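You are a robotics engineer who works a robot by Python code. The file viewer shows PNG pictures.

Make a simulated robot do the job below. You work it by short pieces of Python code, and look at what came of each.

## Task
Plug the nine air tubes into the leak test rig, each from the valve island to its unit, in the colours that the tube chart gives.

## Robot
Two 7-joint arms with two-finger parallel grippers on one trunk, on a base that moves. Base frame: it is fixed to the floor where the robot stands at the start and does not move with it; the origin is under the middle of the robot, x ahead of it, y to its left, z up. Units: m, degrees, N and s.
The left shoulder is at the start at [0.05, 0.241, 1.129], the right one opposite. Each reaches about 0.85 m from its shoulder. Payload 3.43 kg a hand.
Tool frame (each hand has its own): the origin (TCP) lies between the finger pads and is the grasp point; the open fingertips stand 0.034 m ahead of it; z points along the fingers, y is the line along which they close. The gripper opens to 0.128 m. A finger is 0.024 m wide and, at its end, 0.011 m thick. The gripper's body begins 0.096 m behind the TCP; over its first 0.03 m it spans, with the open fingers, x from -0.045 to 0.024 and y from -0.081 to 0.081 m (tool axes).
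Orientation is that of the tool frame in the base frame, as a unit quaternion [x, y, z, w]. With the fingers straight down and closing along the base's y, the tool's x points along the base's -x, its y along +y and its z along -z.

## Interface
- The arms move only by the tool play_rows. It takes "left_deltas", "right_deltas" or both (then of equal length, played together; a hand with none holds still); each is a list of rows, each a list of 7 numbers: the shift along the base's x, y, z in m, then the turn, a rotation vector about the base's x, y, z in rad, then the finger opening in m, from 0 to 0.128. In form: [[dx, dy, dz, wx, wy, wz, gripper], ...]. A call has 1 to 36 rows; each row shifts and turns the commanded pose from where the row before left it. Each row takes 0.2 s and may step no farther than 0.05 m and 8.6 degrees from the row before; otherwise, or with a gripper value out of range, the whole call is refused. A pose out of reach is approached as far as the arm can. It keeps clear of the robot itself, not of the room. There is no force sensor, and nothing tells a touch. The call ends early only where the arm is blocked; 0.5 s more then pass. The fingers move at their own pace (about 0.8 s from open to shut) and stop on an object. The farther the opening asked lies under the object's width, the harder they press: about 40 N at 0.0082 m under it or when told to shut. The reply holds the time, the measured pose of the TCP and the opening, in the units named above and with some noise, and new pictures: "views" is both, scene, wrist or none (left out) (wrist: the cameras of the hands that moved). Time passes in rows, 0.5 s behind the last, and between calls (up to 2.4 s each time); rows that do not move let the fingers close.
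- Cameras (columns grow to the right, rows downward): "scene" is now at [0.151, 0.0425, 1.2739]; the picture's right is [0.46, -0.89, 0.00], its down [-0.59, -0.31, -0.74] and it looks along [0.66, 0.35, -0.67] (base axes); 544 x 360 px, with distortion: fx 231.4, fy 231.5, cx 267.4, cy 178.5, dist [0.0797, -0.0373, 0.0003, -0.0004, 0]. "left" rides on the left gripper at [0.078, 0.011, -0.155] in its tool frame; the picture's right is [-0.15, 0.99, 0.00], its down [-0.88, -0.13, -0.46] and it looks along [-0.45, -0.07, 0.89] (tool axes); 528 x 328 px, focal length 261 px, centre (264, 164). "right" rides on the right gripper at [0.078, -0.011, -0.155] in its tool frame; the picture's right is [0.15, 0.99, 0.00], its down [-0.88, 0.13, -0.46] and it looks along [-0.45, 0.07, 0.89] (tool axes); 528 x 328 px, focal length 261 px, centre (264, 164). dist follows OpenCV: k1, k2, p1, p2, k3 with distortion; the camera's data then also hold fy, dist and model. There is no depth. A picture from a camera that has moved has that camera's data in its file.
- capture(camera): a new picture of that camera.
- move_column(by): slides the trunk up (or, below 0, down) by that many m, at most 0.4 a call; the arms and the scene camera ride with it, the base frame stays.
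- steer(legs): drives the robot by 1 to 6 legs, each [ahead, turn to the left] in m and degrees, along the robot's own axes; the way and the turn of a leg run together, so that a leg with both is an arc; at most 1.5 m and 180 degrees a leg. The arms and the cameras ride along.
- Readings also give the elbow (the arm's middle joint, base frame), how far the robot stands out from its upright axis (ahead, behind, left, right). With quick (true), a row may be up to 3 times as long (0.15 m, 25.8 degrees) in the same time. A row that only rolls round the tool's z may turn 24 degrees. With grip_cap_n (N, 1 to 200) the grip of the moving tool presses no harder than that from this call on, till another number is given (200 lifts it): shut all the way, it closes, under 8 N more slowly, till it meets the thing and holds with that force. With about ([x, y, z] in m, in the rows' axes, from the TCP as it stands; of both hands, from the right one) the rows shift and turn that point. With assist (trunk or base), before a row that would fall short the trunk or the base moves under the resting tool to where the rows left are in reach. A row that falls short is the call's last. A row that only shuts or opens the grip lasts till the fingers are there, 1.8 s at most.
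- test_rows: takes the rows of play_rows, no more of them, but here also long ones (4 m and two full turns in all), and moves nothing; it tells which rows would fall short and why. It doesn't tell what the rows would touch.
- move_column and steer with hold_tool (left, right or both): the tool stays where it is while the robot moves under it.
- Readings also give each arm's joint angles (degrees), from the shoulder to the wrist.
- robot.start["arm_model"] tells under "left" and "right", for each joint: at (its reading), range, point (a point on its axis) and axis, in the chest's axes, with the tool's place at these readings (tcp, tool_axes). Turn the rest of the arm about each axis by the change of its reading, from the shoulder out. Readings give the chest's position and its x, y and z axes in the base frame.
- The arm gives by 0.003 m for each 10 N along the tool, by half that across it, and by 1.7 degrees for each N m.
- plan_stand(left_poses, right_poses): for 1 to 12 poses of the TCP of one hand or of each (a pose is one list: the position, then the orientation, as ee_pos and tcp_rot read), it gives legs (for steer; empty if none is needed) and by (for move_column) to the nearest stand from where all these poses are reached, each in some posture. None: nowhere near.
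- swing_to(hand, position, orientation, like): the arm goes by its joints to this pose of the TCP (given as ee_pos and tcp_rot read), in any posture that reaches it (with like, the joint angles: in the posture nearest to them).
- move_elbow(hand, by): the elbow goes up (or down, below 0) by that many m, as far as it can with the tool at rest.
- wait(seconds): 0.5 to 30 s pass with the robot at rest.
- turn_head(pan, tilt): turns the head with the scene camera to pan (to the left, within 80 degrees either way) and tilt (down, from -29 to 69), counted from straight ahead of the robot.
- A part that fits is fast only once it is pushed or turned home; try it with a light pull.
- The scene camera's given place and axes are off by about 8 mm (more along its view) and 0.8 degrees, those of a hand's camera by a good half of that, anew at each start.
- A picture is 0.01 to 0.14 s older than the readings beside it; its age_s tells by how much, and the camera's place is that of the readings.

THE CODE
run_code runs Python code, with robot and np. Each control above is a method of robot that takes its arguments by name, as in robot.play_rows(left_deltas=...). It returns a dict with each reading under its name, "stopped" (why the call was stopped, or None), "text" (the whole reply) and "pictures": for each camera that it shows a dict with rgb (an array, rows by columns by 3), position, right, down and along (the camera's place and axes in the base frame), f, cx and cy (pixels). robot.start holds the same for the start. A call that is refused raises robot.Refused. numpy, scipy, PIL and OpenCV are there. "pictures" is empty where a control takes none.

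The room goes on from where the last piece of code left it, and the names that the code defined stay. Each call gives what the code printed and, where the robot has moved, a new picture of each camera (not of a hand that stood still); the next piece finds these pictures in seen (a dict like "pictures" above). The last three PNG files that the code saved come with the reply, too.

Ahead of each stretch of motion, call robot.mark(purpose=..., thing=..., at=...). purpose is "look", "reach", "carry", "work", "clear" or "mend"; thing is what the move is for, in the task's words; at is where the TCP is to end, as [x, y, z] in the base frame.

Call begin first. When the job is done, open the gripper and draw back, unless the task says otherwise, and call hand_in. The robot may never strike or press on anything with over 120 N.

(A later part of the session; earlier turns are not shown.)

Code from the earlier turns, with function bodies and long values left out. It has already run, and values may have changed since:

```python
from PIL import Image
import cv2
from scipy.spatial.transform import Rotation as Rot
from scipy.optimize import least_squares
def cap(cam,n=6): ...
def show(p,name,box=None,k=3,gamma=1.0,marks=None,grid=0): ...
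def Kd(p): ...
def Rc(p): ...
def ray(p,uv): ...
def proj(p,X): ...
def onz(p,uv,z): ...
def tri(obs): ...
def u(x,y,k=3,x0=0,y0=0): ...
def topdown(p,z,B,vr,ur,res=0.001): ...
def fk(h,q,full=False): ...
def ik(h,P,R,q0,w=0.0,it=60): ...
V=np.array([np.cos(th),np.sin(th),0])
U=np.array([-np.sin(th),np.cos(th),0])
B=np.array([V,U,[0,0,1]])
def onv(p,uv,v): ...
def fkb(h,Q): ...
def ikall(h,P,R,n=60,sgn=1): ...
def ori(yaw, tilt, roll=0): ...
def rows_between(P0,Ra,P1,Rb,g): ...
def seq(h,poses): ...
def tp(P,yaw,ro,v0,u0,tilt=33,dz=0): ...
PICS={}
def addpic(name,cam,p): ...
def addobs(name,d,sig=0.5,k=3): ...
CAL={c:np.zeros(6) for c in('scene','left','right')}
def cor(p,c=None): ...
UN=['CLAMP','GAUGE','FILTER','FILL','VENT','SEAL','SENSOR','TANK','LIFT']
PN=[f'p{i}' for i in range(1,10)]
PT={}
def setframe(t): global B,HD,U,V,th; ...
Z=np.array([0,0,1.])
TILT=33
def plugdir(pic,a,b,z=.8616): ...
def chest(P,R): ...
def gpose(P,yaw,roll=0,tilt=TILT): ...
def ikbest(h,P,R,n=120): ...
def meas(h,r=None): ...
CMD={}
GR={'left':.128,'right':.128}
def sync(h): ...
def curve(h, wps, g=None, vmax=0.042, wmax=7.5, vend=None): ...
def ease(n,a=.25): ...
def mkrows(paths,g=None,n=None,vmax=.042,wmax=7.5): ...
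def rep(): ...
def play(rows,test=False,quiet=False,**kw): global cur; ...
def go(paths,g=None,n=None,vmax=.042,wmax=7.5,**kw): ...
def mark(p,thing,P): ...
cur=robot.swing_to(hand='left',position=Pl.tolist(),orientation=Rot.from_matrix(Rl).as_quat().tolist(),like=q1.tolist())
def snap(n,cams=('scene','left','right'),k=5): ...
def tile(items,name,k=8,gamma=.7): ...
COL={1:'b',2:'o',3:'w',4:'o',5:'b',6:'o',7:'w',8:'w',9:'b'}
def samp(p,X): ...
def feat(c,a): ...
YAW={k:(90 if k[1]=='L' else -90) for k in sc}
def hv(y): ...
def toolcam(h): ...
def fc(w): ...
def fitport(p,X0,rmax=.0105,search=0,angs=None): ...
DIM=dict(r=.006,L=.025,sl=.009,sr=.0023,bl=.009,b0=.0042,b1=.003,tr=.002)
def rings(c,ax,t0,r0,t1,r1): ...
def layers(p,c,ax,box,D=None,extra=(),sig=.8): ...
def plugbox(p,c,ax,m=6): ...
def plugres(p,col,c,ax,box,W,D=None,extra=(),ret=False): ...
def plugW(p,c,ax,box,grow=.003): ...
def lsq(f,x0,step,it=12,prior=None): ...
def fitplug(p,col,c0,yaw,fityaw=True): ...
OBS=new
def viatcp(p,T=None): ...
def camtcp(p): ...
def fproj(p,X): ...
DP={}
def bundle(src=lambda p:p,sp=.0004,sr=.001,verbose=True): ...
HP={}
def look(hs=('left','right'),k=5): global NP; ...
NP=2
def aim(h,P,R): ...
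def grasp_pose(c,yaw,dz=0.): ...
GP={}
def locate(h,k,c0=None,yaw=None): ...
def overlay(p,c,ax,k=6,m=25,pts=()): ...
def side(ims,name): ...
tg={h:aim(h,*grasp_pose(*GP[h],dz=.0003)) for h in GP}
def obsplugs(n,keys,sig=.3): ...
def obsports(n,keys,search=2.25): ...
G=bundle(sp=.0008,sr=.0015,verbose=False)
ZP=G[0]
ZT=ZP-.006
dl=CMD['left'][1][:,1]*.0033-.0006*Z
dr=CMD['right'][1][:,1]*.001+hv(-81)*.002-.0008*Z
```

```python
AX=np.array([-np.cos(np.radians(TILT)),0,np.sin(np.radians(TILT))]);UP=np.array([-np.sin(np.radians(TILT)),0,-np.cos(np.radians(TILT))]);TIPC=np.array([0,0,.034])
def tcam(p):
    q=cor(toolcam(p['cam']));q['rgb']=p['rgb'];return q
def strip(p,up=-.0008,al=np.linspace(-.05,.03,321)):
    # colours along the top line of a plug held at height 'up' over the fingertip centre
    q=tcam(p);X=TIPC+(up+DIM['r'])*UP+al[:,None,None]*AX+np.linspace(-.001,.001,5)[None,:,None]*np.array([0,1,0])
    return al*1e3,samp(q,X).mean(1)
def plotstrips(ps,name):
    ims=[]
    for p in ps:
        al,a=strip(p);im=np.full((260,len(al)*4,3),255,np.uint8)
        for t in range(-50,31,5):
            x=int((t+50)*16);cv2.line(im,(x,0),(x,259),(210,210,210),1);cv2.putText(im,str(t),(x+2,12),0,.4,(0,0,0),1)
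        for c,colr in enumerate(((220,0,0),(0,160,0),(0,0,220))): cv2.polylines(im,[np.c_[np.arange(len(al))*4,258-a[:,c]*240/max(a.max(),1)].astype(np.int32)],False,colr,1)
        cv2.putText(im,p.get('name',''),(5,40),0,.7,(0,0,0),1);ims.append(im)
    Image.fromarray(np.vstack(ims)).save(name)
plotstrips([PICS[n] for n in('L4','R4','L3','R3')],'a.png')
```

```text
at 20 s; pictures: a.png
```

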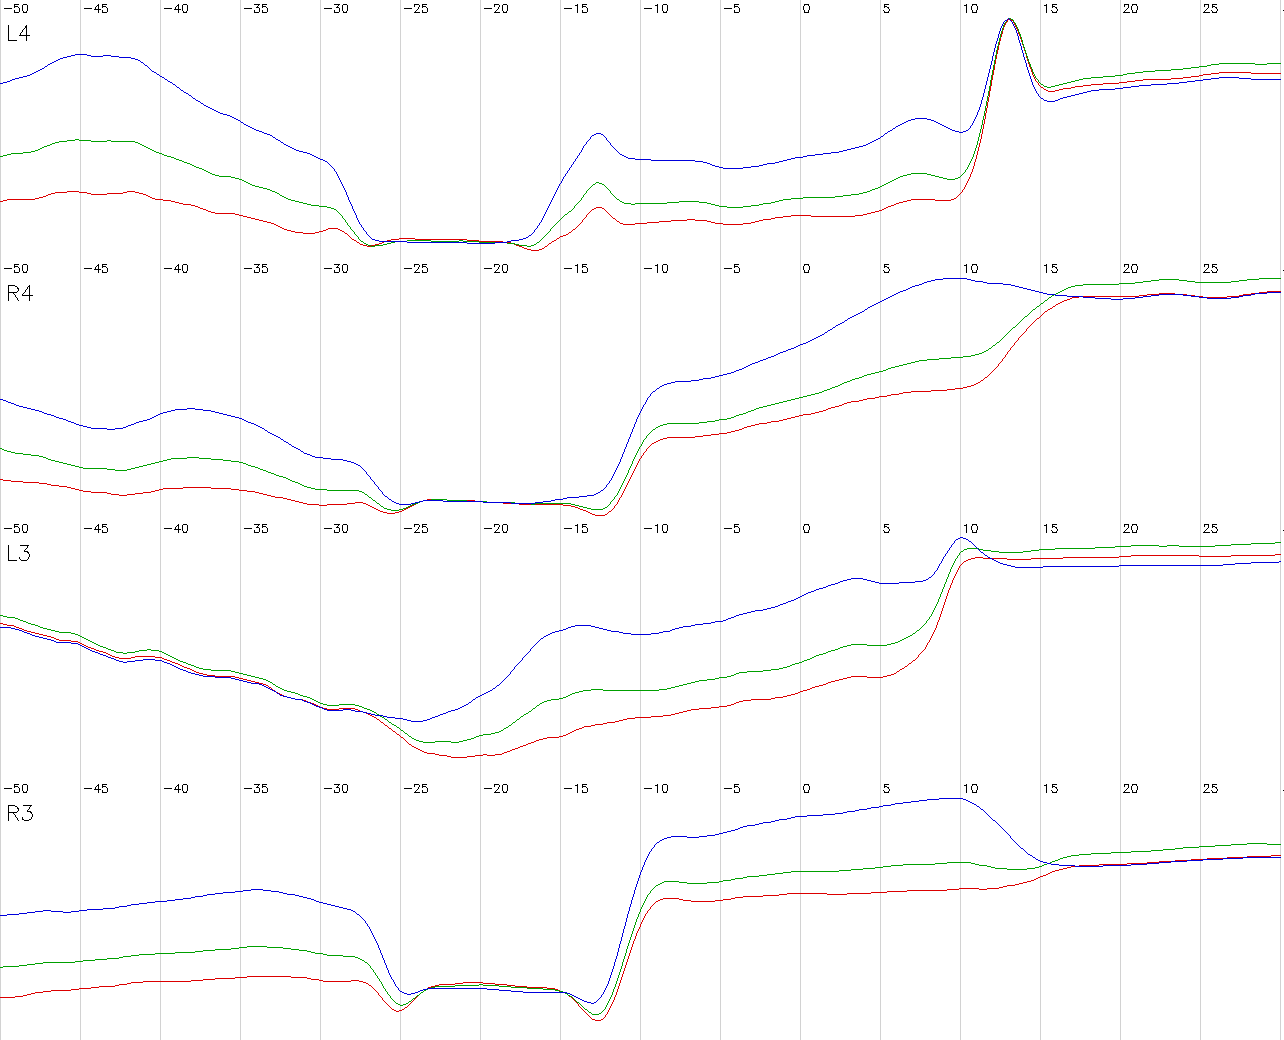

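```python
IH={'left':dict(al=-.0005,up=-.0008),'right':dict(al=.0013,up=-.0008)}
def ctool(h): return TIPC+IH[h]['al']*AX+IH[h]['up']*UP
def at_c(h,c,yaw=0,roll=0):
    R=ori(HD+yaw,TILT,roll);return c-R@ctool(h),R
def at_port(h,k,gap,dz=0,roll=0,du=0):  # gap: body front to the face
    return at_c(h,PT[k]-V*(gap+.012)+dz*Z+du*U,0,roll)
def bp(v,u_,z): return np.array([v,u_,z])@B
cl,cr=GP['left'][0],GP['right'][0]
paths={'left':[at_c('left',cl+.04*Z-.004*U+.005*V,97),at_c('left',bp(.68,.41,.955),50),at_port('left','FILTER',.04,.02),at_port('left','FILTER',.019)],
       'right':[at_c('right',cr+.04*Z+.004*U,-79),at_c('right',bp(.715,-.11,.955),-42),at_port('right','p7',.04,.02),at_port('right','p7',.019)]}
mark('carry','blue air tube to port 7 and FILTER',paths['right'][-1][0])
go(paths)
look()
def portview(h,k,name=None,k_=8):
    p=cor(HP[h]);uv=proj(p,PT[k]);return show(p,name,(uv[0]-45,uv[1]-60,uv[0]+45,uv[1]+35),k_,.7,marks=[uv],grid=10)
side([portview('left','FILTER'),portview('right','p7')],'a.png');plotstrips([HP['left'],HP['right']],'b.png')
```

```text
t 24.1 rows 17
right at [0.7616 0.0453 0.9305] err mm [-0.1 -2.4  2.1] deg [ 0.3  -0.07  0.1 ] w 0.0109 q [  99   15 -118   84 -115   57  -95] el [ 0.51 -0.2   1.25]
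left at [0.7648 0.384  0.927 ] err mm [ 1.2 -0.1 -1.4] deg [0.08 0.11 0.14] w 0.0114 q [ 101   42 -122   88 -110   43 -123] el [0.41 0.54 1.25]
L5 cam-cmd [ 2.2  0.1 -1.6] [0.11 0.01 0.15] cam-tcp [ 1.   0.2 -0.2]
R5 cam-cmd [-0.  -2.   1.4] [ 0.16 -0.07  0.2 ] cam-tcp [ 0.1  0.4 -0.7]
at 24 s; pictures: scene, right, left, a.png, b.png
```

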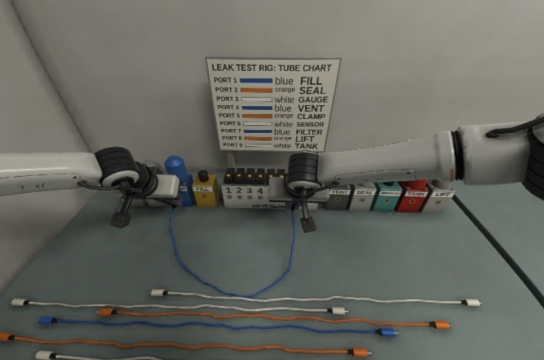

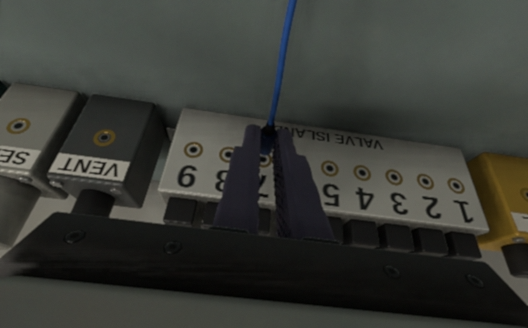

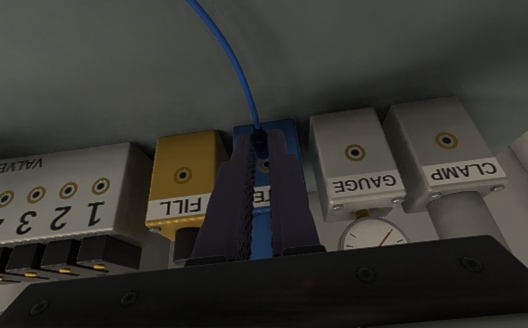

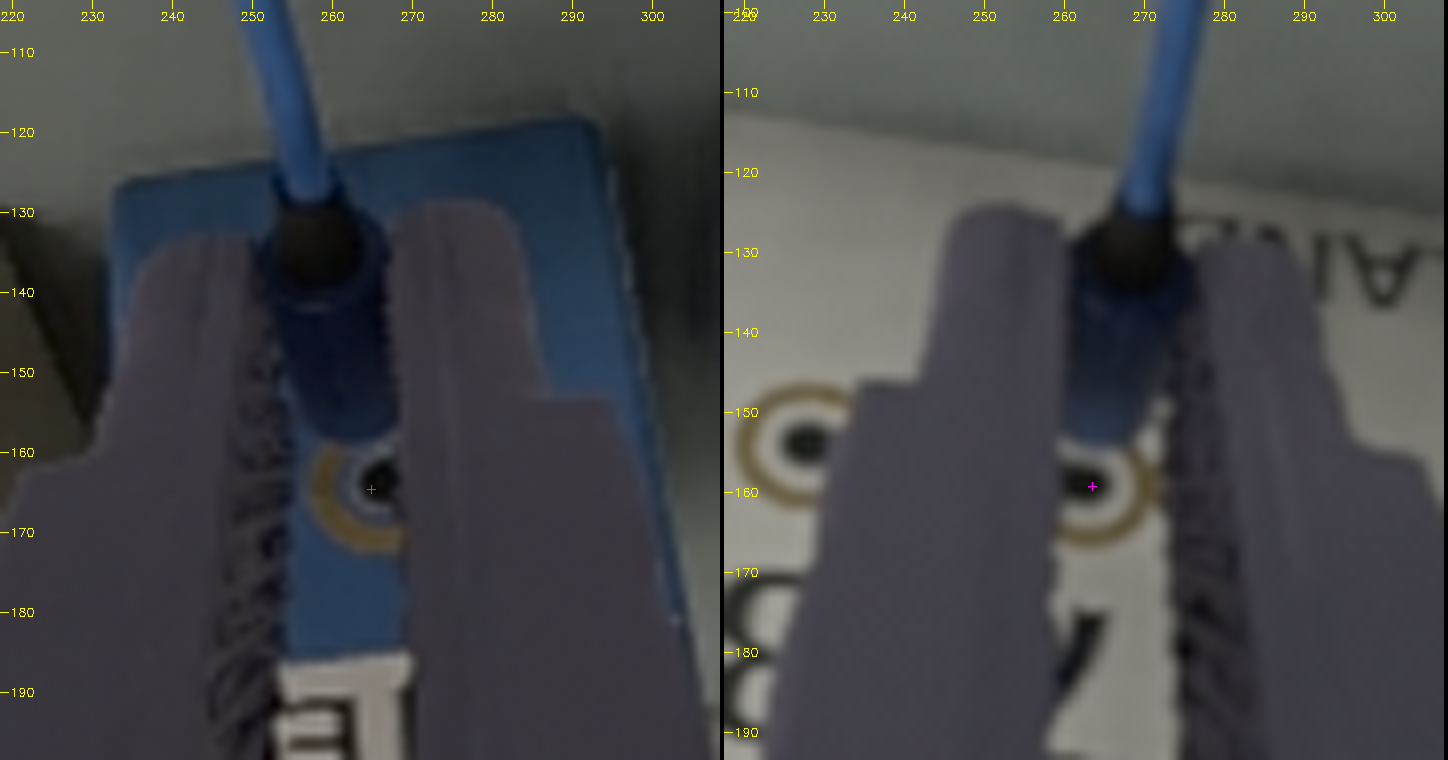

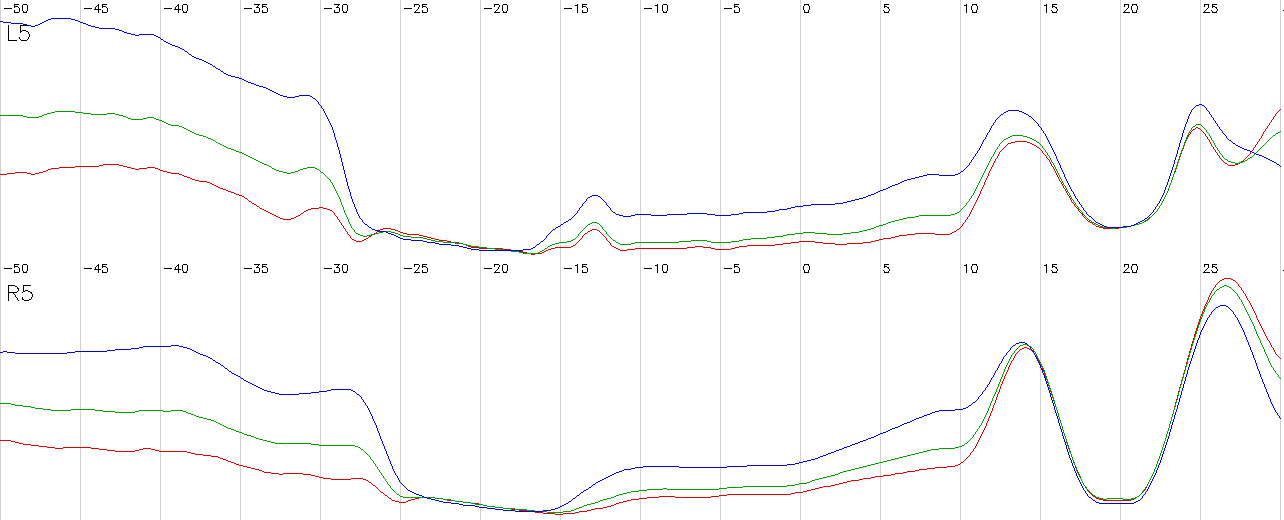

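```python
obsports('L5',['CLAMP','GAUGE','FILL','p1','p2','p3']);obsports('R5',['SEAL','VENT','p9','p5','p4','p3','p2','p1'])
def ringfit(n,k,angs):
    q,d,e,_=fitport(cor(PICS[n]),PT[k],angs=angs,rmax=.0095,search=1.5);print(n,k,q,d,e);return q
OBS.append(('L5','FILTER',np.array([266.0,163.8]),.4));OBS.append(('R5','p7',np.array([262.6,159.0]),.4))
G=bundle(sp=.0008,sr=.0015);setframe(G[3]);ZP=G[0];ZT=ZP-.006
for k in UN+PN: print(k,B@PT[k])
def truepose(p): return camtcp(cor(p,DP[p['name']]))
def offs(h,k):
    P,R=truepose(HP[h]);a=R@AX;front=P+R@ctool(h)+.012*a;tip=front+.009*a
    print(h,k,'port - stem tip',(B@(PT[k]-tip)*1e3).round(1),'axis',np.degrees(B@a)[1:].round(2),'true-cmd',(B@(P-CMD[h][0])*1e3).round(1));return PT[k]-tip
offs('left','FILTER');offs('right','p7')
```

```text
L5 CLAMP du,dz [ 0.72 -0.87] 0.091
L5 GAUGE du,dz [ 1.14 -0.74] 0.062
L5 FILL du,dz [ 2.22 -0.64] 0.072
L5 p1 du,dz [ 2.74 -0.5 ] 0.09
L5 p2 du,dz [ 2.96 -0.51] 0.094
L5 p3 du,dz [ 3.29 -0.46] 0.11
R5 SEAL du,dz [ 0.83 -0.51] 0.095
R5 VENT du,dz [ 0.05 -0.3 ] 0.212
R5 p9 du,dz [-0.54 -0.5 ] 0.06
R5 p5 du,dz [-1.32 -0.56] 0.063
R5 p4 du,dz [-1.55 -0.56] 0.096
R5 p3 du,dz [-1.75 -0.54] 0.102
R5 p2 du,dz [-1.79 -0.56] 0.079
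R5 p1 du,dz [-2.   -0.51] 0.088
scene [-2.3 -3.7 -9.9  2.7  5.4  6.5] [1.  1.1 0.8 1.6 1.5 1.2]
left [ 2.  -3.3  4.8 -5.1  3.5  0.3] [0.4 0.5 0.6 1.6 1.4 1. ]
right [-2.8  2.1  0.2  0.1  3.1 -5.3] [0.3 0.6 0.6 2.1 1.4 1.1]
zplug,zport,vport,hd,dy,hw,zf,u1,pitch [0.8575 0.8982 0.8139 0.2912 0.0012 0.0116 0.0337 0.2334 0.031 ] [0.0008 0.0007 0.0006 0.0014] hd 16.69 cost 25.5 512
CLAMP [0.8139 0.5344 0.8982]
GAUGE [0.814  0.4594 0.8982]
FILTER [0.8139 0.384  0.8982]
FILL [0.814  0.3094 0.8982]
VENT [ 0.814  -0.091   0.8982]
SEAL [ 0.814  -0.161   0.8982]
SENSOR [ 0.8139 -0.2311  0.8982]
TANK [ 0.8139 -0.3013  0.8982]
LIFT [ 0.8139 -0.3713  0.8982]
p1 [0.8139 0.2334 0.8982]
p2 [0.8139 0.2023 0.8982]
p3 [0.8139 0.1713 0.8981]
p4 [0.8139 0.1403 0.8982]
p5 [0.8139 0.1092 0.8982]
p6 [0.8139 0.0782 0.8982]
p7 [0.8139 0.0472 0.8982]
p8 [0.8139 0.0161 0.8982]
p9 [ 0.8139 -0.0149  0.8982]
left FILTER port - stem tip [9.3 0.7 0.1] axis [0.08 0.  ] true-cmd [ 1.9 -0.6 -1. ]
right p7 port - stem tip [11.6  1.  -2.8] axis [0.19 0.08] true-cmd [-0.3 -1.6  1.9]
at 24 s; pictures: none, as the robot has not moved
```

```python
def pnp(h,keys,search=0,quiet=False,wv=.0008):
    # hand pose from the ports in view, with the two readings as a loose prior
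    p=HP[h];pc=cor(p);o=[]
    for k in keys:
        q,d,e,_=fitport(pc,PT[k],search=search or 2.25)
        if e<.16 or(k=='VENT' and e<.3): o.append((k,q))
        else: print('  drop',k,round(e,2))
    X=np.array([PT[k] for k,q in o]);uv=np.array([q for k,q in o])
    d0=Rc(p).T@(p['tcp'][0]-camtcp(p)[0])/2
    f=lambda x:np.r_[((fproj(cor(p,CAL[h]+x),X)-uv)/.15).ravel(),(x[:3]-d0)/wv,x[3:]/.0015]
    s=least_squares(f,np.zeros(6),x_scale=.001,loss='soft_l1',f_scale=2);DP[p['name']]=s.x;p['obs']=o
    if not quiet: print(' ',h,len(o),'ports, rms px',round(np.sqrt(np.mean(s.fun[:-6]**2))*.15,2))
def step(d): return np.r_[d,0,0,0]
def line(h,d,n,g=None): return [np.r_[np.asarray(d)*w,0,0,0,GR[h] if g is None else g] for w in np.diff(ease(n))]
mark('work','blue air tube into port 7 and FILTER',CMD['right'][0]+bp(.021,.001,-.0028))
play({'left':line('left',bp(.007,.0007,.0001),2),'right':line('right',bp(.009,.001,-.0028),2)})
look()
pnp('left',['CLAMP','GAUGE','FILL','p1','p2','p3']);pnp('right',['SEAL','VENT','p9','p5','p4','p3','p2','p1'])
offs('left','FILTER');offs('right','p7')
side([portview('left','FILTER'),portview('right','p7')],'a.png')
```

```text
t 25.3 rows 2
right at [0.7703 0.0468 0.9272] err mm [-0.5 -1.7  1.6] deg [ 0.3  -0.07  0.1 ] w 0.0109 q [  98   14 -118   81 -114   56  -97] el [ 0.51 -0.19  1.24]
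left at [0.7702 0.3844 0.9272] err mm [-0.5 -0.1 -1.3] deg [0.08 0.11 0.14] w 0.0114 q [ 100   42 -122   86 -109   43 -125] el [0.41 0.53 1.24]
L6 cam-cmd [ 0.4 -0.  -1.1] [0.15 0.02 0.16] cam-tcp [0.9 0.  0.2]
R6 cam-cmd [-0.7 -0.5  2.6] [ 0.22 -0.01  0.11] cam-tcp [-0.2  1.2  1. ]
  left 6 ports, rms px 0.02
  drop SEAL 0.24
  right 7 ports, rms px 0.02
left FILTER port - stem tip [ 3.5 -0.6 -0.2] axis [0.11 0.01] true-cmd [ 0.6 -0.1 -0.8]
right p7 port - stem tip [ 2.  -0.5  0.3] axis [0.14 0.02] true-cmd [ 0.4 -1.1  1.6]
at 25 s; pictures: scene, right, left, a.png
```

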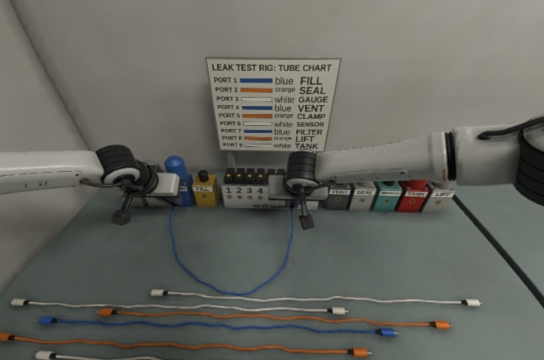

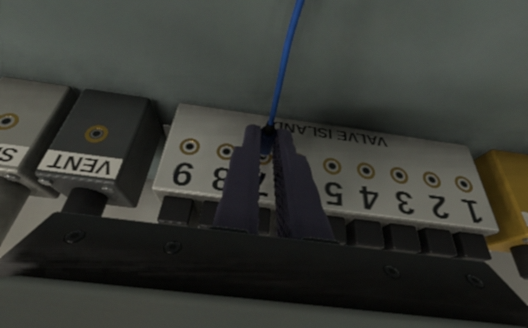

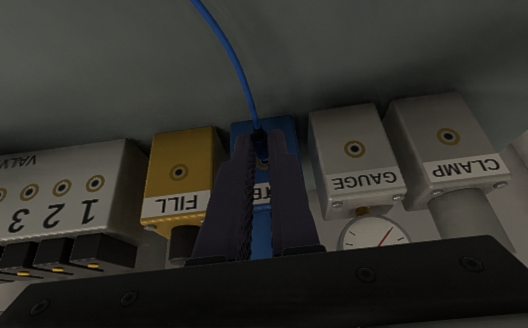

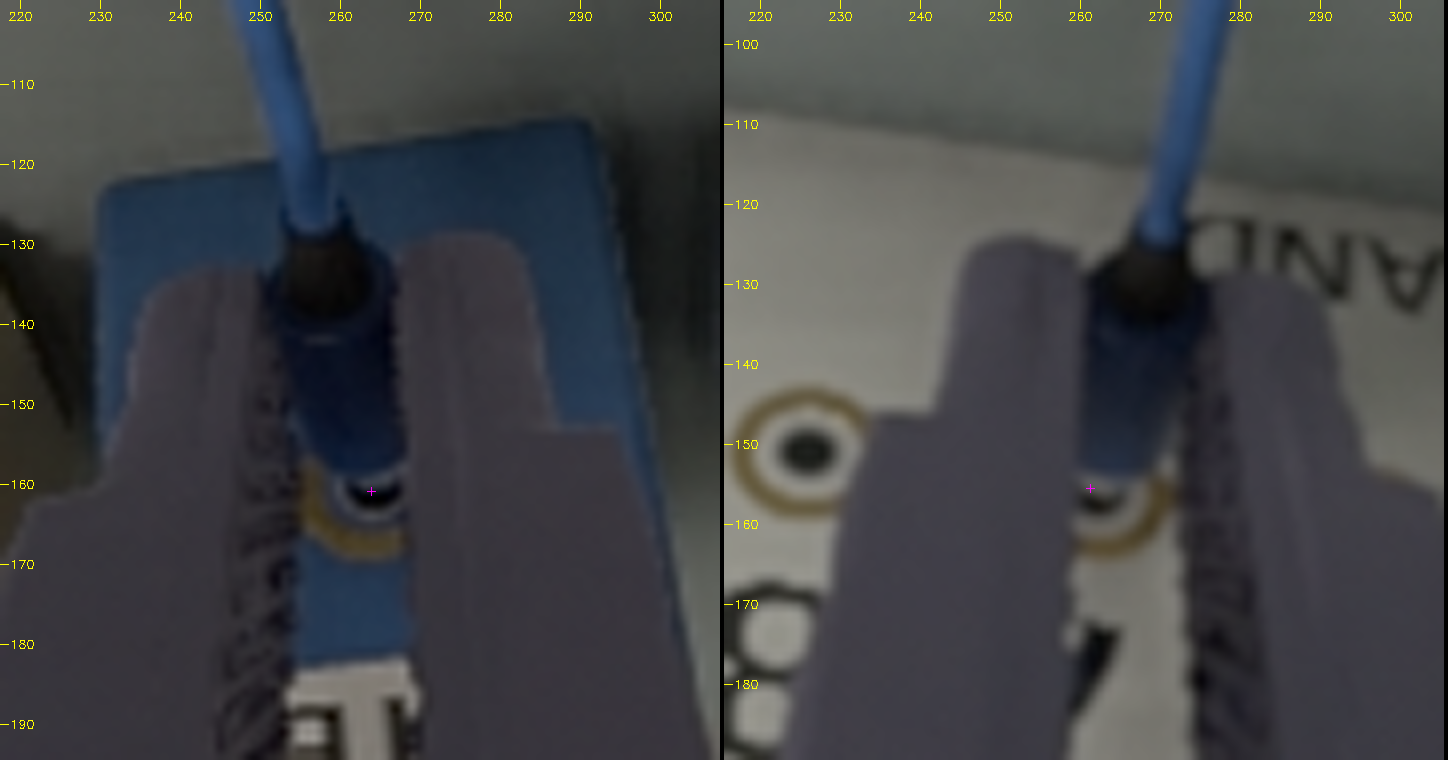

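```python
KEYS={'left':['CLAMP','GAUGE','FILL','p1','p2','p3'],'right':['VENT','p9','p5','p4','p3','p2','p1']}
def edges(p):
    al,a=strip(p);l=a.sum(1);d=np.gradient(l);m=(al>-34)&(al<-21);i=np.where(m)[0][d[m].argmin()]
    return round(float(al[i]),1)
def state(h,k):
    pnp(h,KEYS[h],quiet=True);P,R=truepose(HP[h]);a=R@AX;front=P+R@ctool(h)+.012*a
    print(h,k,'port - body front',(B@(PT[k]-front)*1e3).round(1),'axis',np.degrees(B@a)[1:].round(2),'true-cmd',(B@(P-CMD[h][0])*1e3).round(1),'boot edge',edges(HP[h]));return PT[k]-front
print([edges(PICS[n]) for n in('L4','L5','L6','R4','R5','R6')])
play({'right':line('right',bp(.014,-.0004,.0002),4)})
look(('right',));state('right','p7')
side([portview('right','p7')],'a.png');plotstrips([PICS['R6'],HP['right']],'b.png')
```

```text
[-28.2, -28.5, -28.5, -26.8, -26.3, -26.3]
t 26.6 rows 4
right at [0.7834 0.0477 0.9255] err mm [-1.4 -0.4 -0.3] deg [-0.21  0.52 -0.32] w 0.0109 q [  97   13 -117   76 -112   56 -101] el [ 0.51 -0.19  1.24]
left at [0.7698 0.3831 0.9292] err mm [-0.9 -1.4  0.7] deg [ 0.2  -0.02  0.06] w 0.0114 q [ 100   41 -122   86 -109   43 -124] el [0.41 0.54 1.25]
R7 cam-cmd [-3.  -0.6  1. ] [-0.23  0.51 -0.36] cam-tcp [-1.6 -0.2  1.3]
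right p7 port - body front [ 0.2 -0.2  1.6] axis [-0.32 -0.51] true-cmd [-2.6 -0.4  0.4] boot edge -27.8
at 27 s; pictures: scene, right, a.png, b.png
```

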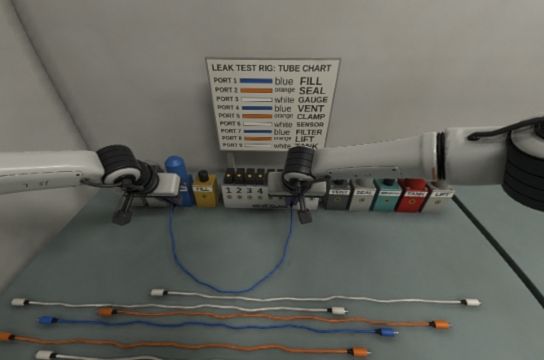

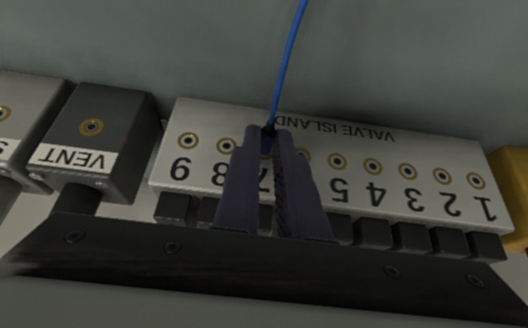

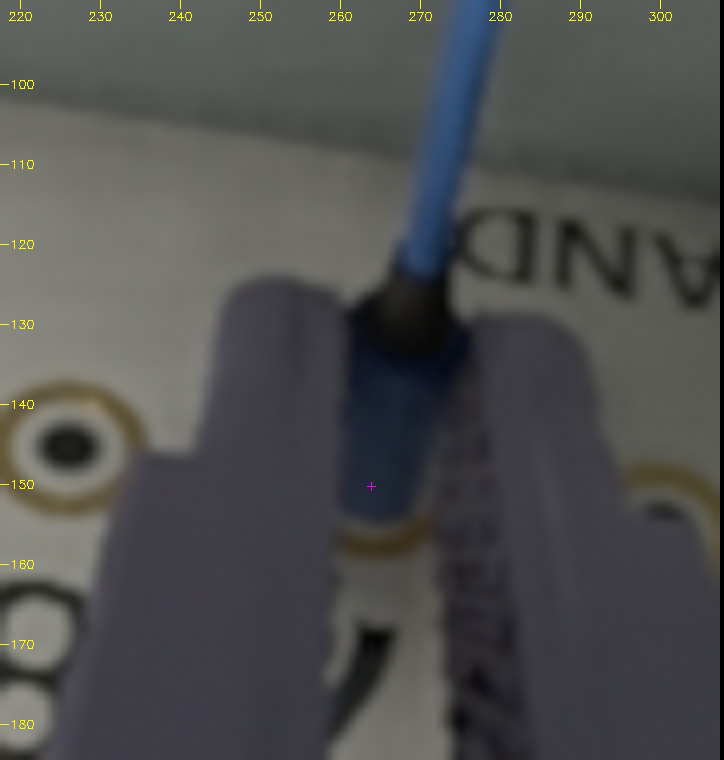

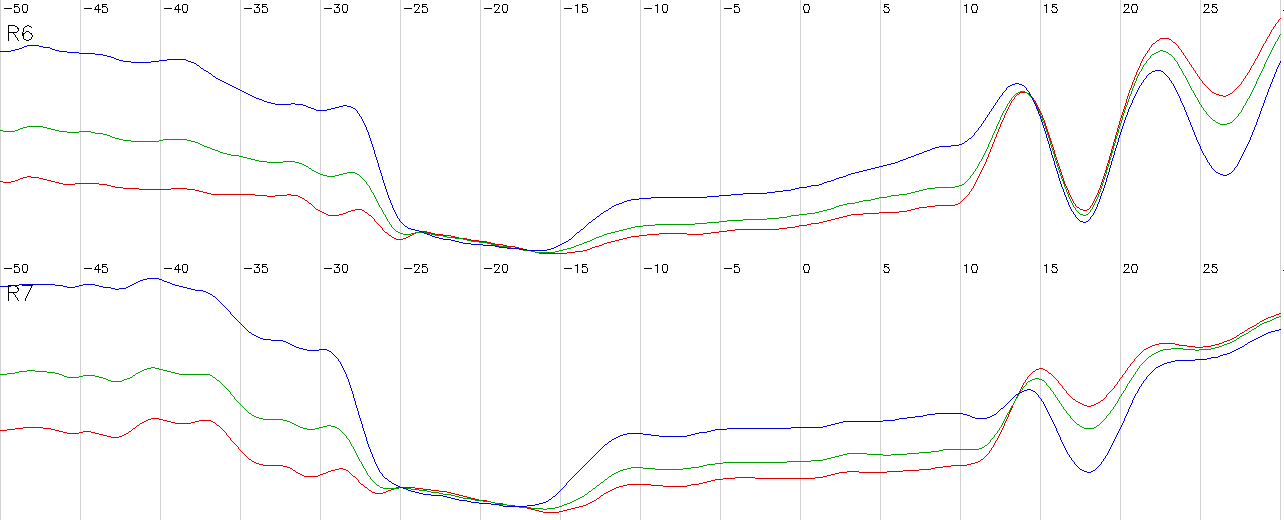

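```python
play({'right':line('right',bp(.003,0,.0008),2)})
look(('right',));state('right','p7')
side([portview('right','p7')],'a.png');plotstrips([PICS['R7'],HP['right']],'b.png')
```

```text
t 27.2 rows 2
right at [0.7833 0.0481 0.9268] err mm [-4.5  0.   0.2] deg [-0.06  0.5  -0.04] w 0.0109 q [  97   13 -117   76 -111   56 -101] el [ 0.51 -0.19  1.24]
left at [0.7699 0.3833 0.9292] err mm [-0.8 -1.2  0.7] deg [ 0.2  -0.02  0.06] w 0.0114 q [ 100   41 -122   86 -109   43 -124] el [0.41 0.53 1.25]
R8 cam-cmd [-4.4 -1.2  0.7] [-0.2   0.74 -0.05] cam-tcp [ 0.1 -1.2  0.5]
right p7 port - body front [-1.6 -0.2  1.5] axis [-0.11 -0.75] true-cmd [-3.7 -0.6 -0.2] boot edge -27.5
at 27 s; pictures: scene, a.png, b.png
```

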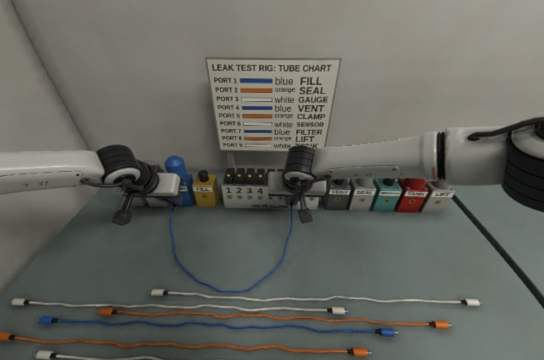

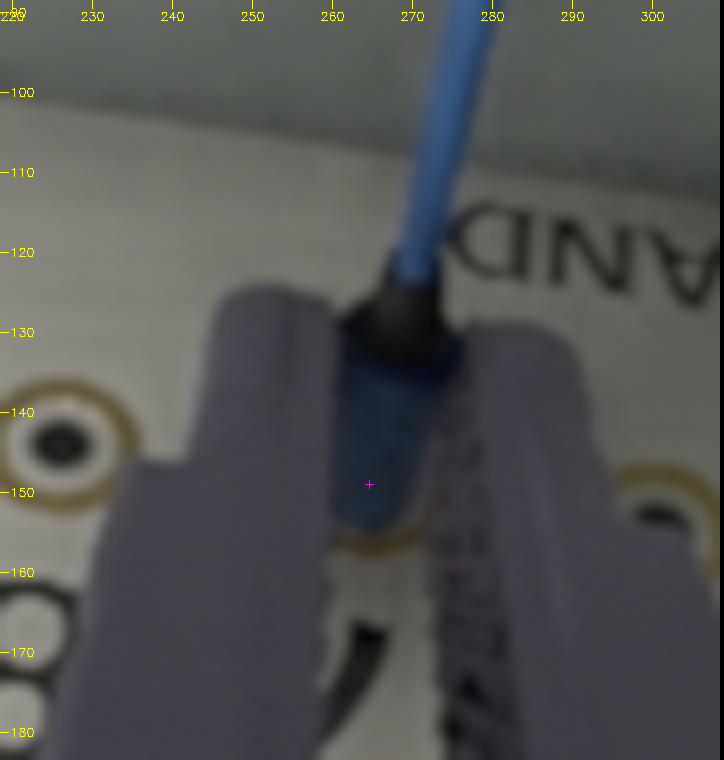

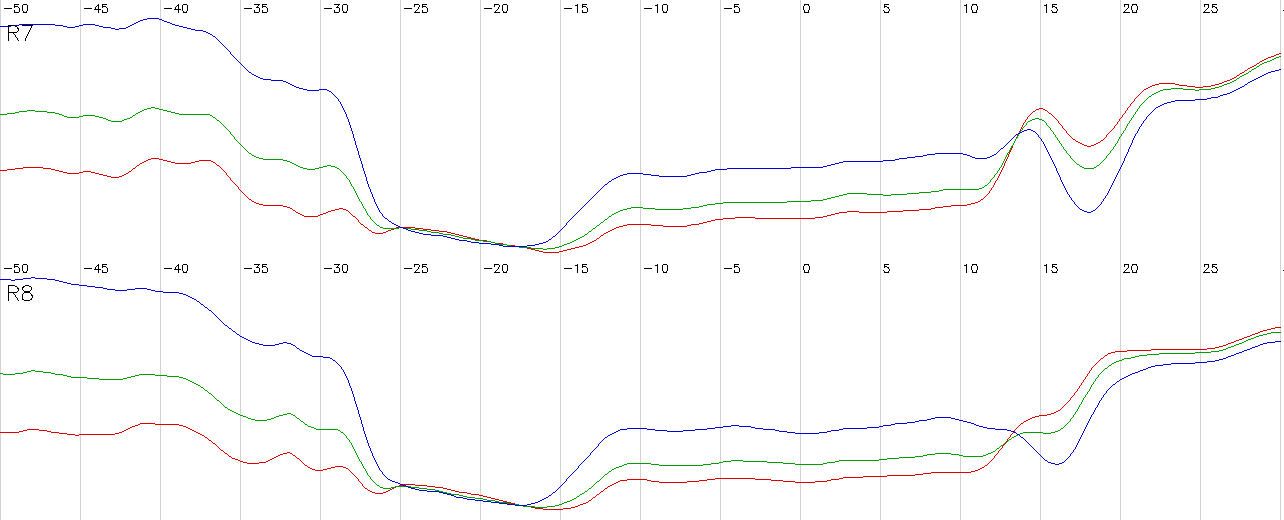

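```python
play({'right':line('right',bp(.0022,0,.0008),2)})
look(('right',));state('right','p7')
plotstrips([PICS['R8'],HP['right']],'b.png')
```

```text
t 27.8 rows 2
right at [0.7838 0.0481 0.927 ] err mm [-6.2 -0.  -0.4] deg [-0.08  0.87 -0.18] w 0.0109 q [  97   13 -117   75 -111   56 -102] el [ 0.51 -0.19  1.24]
left at [0.7697 0.3833 0.9296] err mm [-1.  -1.1  1.1] deg [ 0.2  -0.02  0.06] w 0.0114 q [ 100   41 -122   86 -109   43 -124] el [0.41 0.53 1.25]
R9 cam-cmd [-7.  -0.7 -0.8] [-0.05  0.98 -0.1 ] cam-tcp [-0.9 -0.6 -0.5]
right p7 port - body front [-1.9 -0.2  1.5] axis [-0.11 -0.96] true-cmd [-5.5 -0.7 -0.9] boot edge -27.5
at 28 s; pictures: scene, b.png
```

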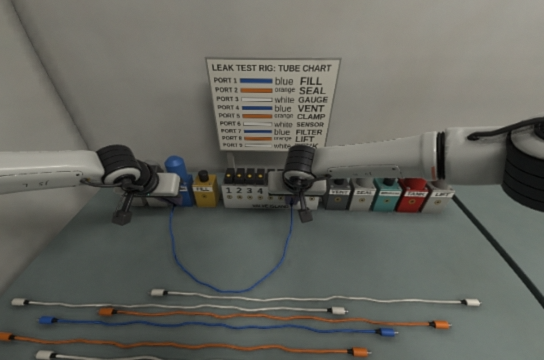

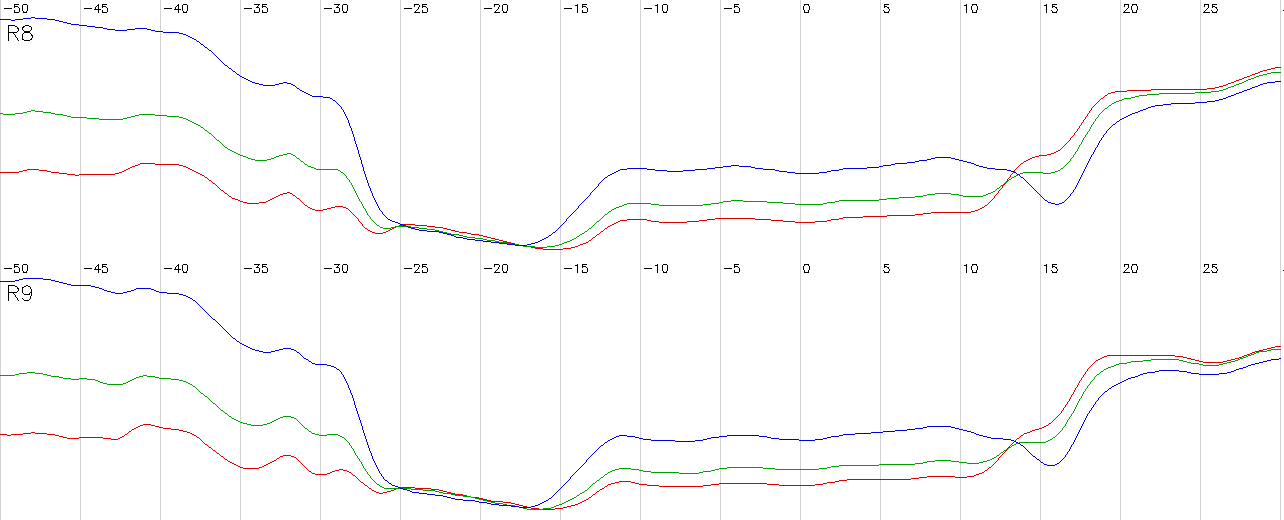

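```python
mark('work','light pull on the blue plug in port 7',CMD['right'][0]+bp(-.0075,0,-.0015))
play({'right':line('right',bp(-.0075,0,-.0015),3)})
look();state('right','p7');state('left','FILTER')
plotstrips([PICS['R9'],HP['right'],HP['left']],'b.png')
```

```text
t 28.6 rows 3
right at [0.7832 0.0481 0.9265] err mm [ 0.7 -0.1  0.6] deg [-0.   -0.1  -0.12] w 0.011 q [  97   13 -117   77 -113   56 -100] el [ 0.51 -0.19  1.24]
left at [0.7715 0.382  0.9286] err mm [ 0.8 -2.5  0.1] deg [ 0.17 -0.01  0.16] w 0.0113 q [ 100   41 -122   86 -109   43 -124] el [0.41 0.54 1.25]
L10 cam-cmd [ 0.4 -0.2 -0.9] [0.18 0.06 0.16] cam-tcp [-0.3  2.3 -1. ]
R10 cam-cmd [ 0.7 -1.   1.1] [-0.06 -0.16 -0.09] cam-tcp [-0.  -0.9  0.5]
right p7 port - body front [-1.9 -0.2  1.4] axis [-0.15  0.15] true-cmd [ 1.5 -0.7  0.2] boot edge -27.3
  drop FILL 0.19
left FILTER port - body front [12.1  0.5 -0.1] axis [ 0.14 -0.06] true-cmd [ 1.1 -1.2 -0.8] boot edge -28.5
at 29 s; pictures: scene, b.png
```

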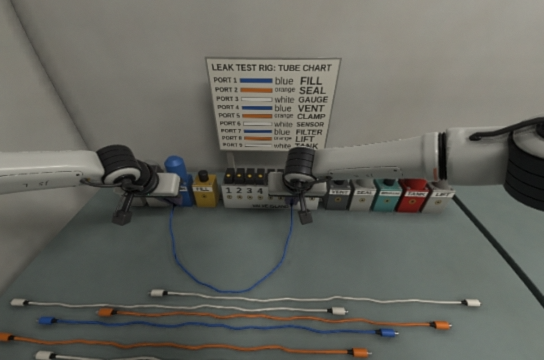

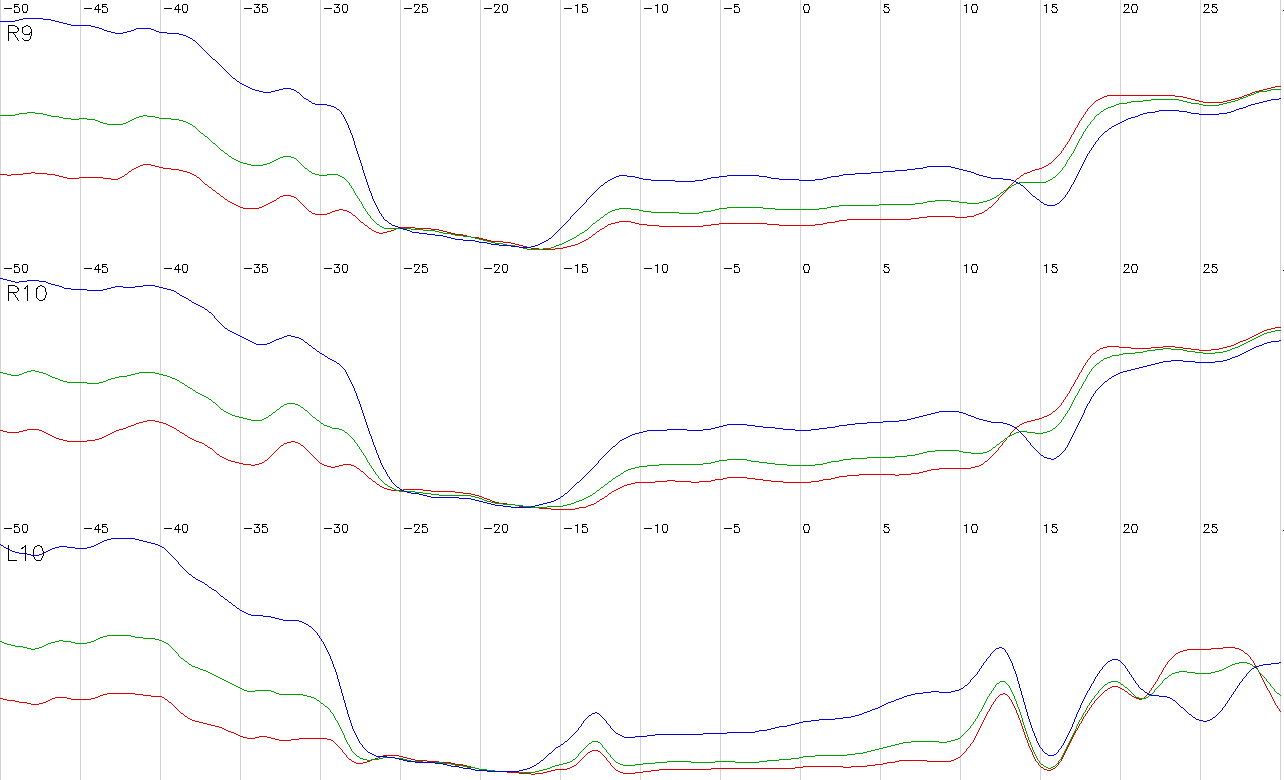

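```python
def press(h,d,over=.0055,n=5):
    # straight in by d, then 'over' more with a little lift against the wrist's give
    w=np.cumsum(np.diff(ease(n)));tot=d@V+over;x=w*tot
    lat=np.minimum(1,x/max(d@V-.0095,.001))[:,None]*(d-V*(d@V));P=x[:,None]*V+lat+np.clip((x-d@V)/over,0,1)[:,None]*.0012*Z
    return [np.r_[q,0,0,0,GR[h]] for q in np.diff(np.vstack([np.zeros(3),P]),axis=0)]
mark('work','blue air tube into FILTER',CMD['left'][0]+bp(.0135,.0005,0))
play({'left':press('left',bp(.0133,.0005,.0003)),'right':line('right',bp(-.0007,0,0),5)})
look();state('right','p7');state('left','FILTER')
side([portview('left','FILTER'),portview('right','p7')],'a.png');plotstrips([HP['left'],HP['right']],'b.png')
```

```text
t 29.9 rows 5
right at [0.7831 0.0481 0.9267] err mm [ 1.3 -0.   0.8] deg [ 0.07 -0.36 -0.08] w 0.011 q [  97   13 -117   77 -113   56 -100] el [ 0.51 -0.19  1.24]
left at [0.7835 0.3849 0.9281] err mm [-6.  -0.1 -1.9] deg [-0.    0.86 -0.04] w 0.0113 q [  99   40 -121   81 -105   43 -130] el [0.42 0.53 1.24]
L11 cam-cmd [-6.2 -1.2 -1.1] [-0.06  1.1  -0.12] cam-tcp [-0.2 -1.1  0.8]
R11 cam-cmd [ 1.4 -0.6  0.7] [-0.02 -0.22 -0.15] cam-tcp [ 0.1 -0.5 -0.1]
right p7 port - body front [-1.8 -0.2  1.1] axis [-0.15  0.22] true-cmd [ 2.1 -0.6  0.3] boot edge -26.8
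left FILTER port - body front [ 0.6 -0.4 -0.5] axis [-0.12 -1.09] true-cmd [-5.6 -0.5 -1.5] boot edge -28.5
at 30 s; pictures: scene, left, a.png, b.png
```

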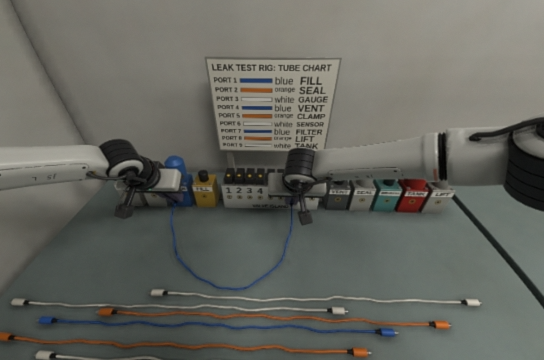

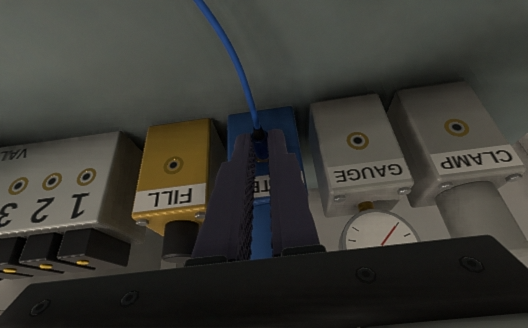

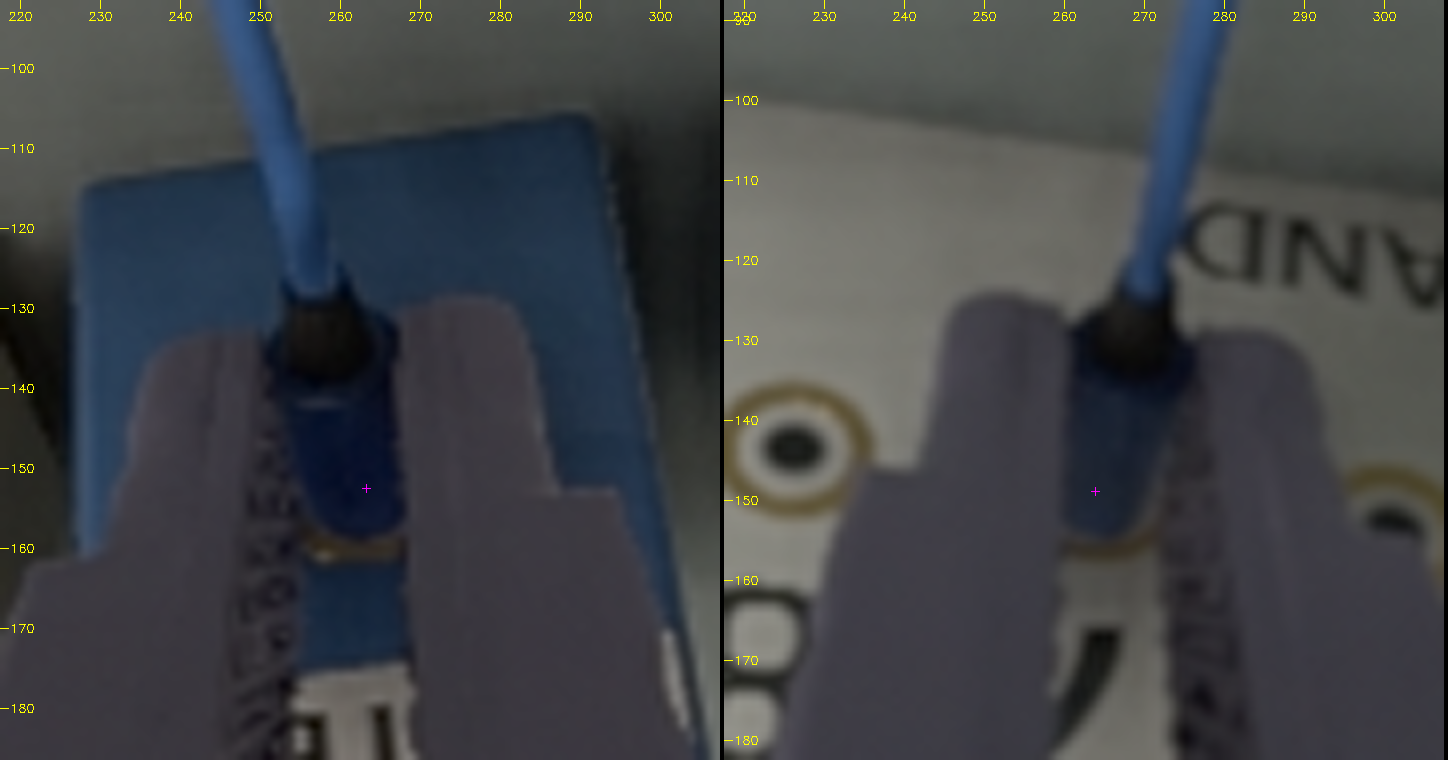

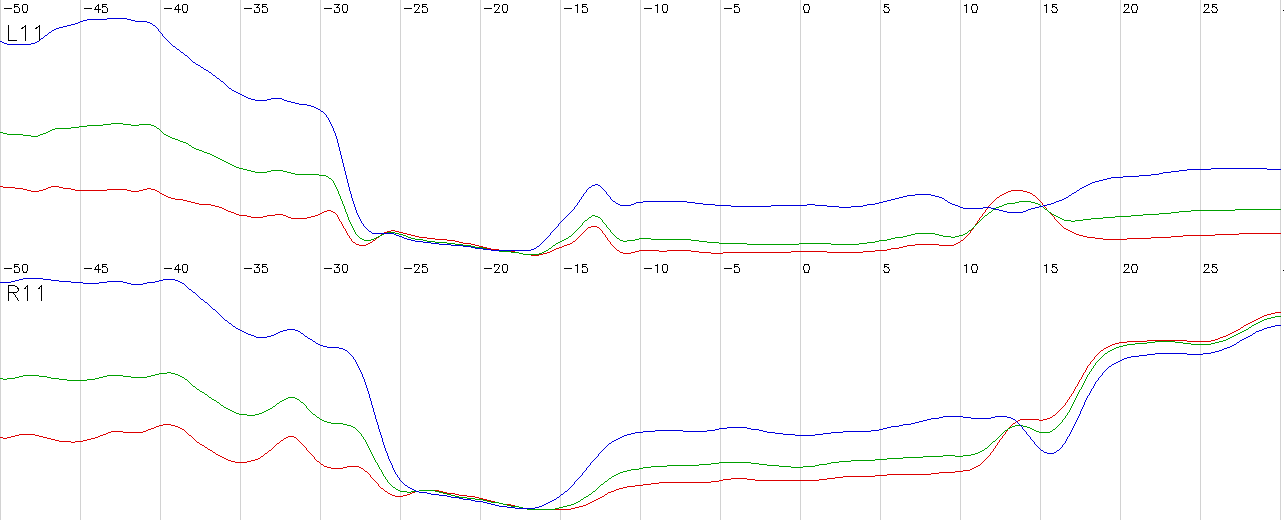

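```python
mark('work','light pull on the blue plug in FILTER',CMD['left'][0]+bp(-.0085,0,-.0012))
play({'left':line('left',bp(-.0085,0,-.0012),3),'right':line('right',bp(0,0,0),3,g=.02)})
look();state('left','FILTER')
side([portview('left','FILTER'),portview('right','p7')],'a.png')
```

```text
t 30.9 rows 3
right at [0.7811 0.0498 0.9261] err mm [-0.7  1.7  0.2] deg [ 0.1  -0.37 -0.19] w 0.0203 q [  97   13 -117   78 -113   56  -99] el [ 0.51 -0.19  1.24]
left at [0.783  0.385  0.9278] err mm [ 2. -0. -1.] deg [-0.09  0.03 -0.15] w 0.0113 q [  99   40 -121   82 -107   42 -128] el [0.42 0.53 1.24]
L12 cam-cmd [ 1.8 -1.4 -0.3] [-0.04  0.11 -0.21] cam-tcp [-0.2 -1.4  0.7]
R12 cam-cmd [-0.8  1.4  1.8] [-0.05 -0.23 -0.11] cam-tcp [-0.1 -0.3  1.6]
left FILTER port - body front [ 0.  -0.4 -0.5] axis [-0.17 -0.09] true-cmd [ 2.9 -0.5 -0.8] boot edge -28.2
at 31 s; pictures: scene, right, a.png
```

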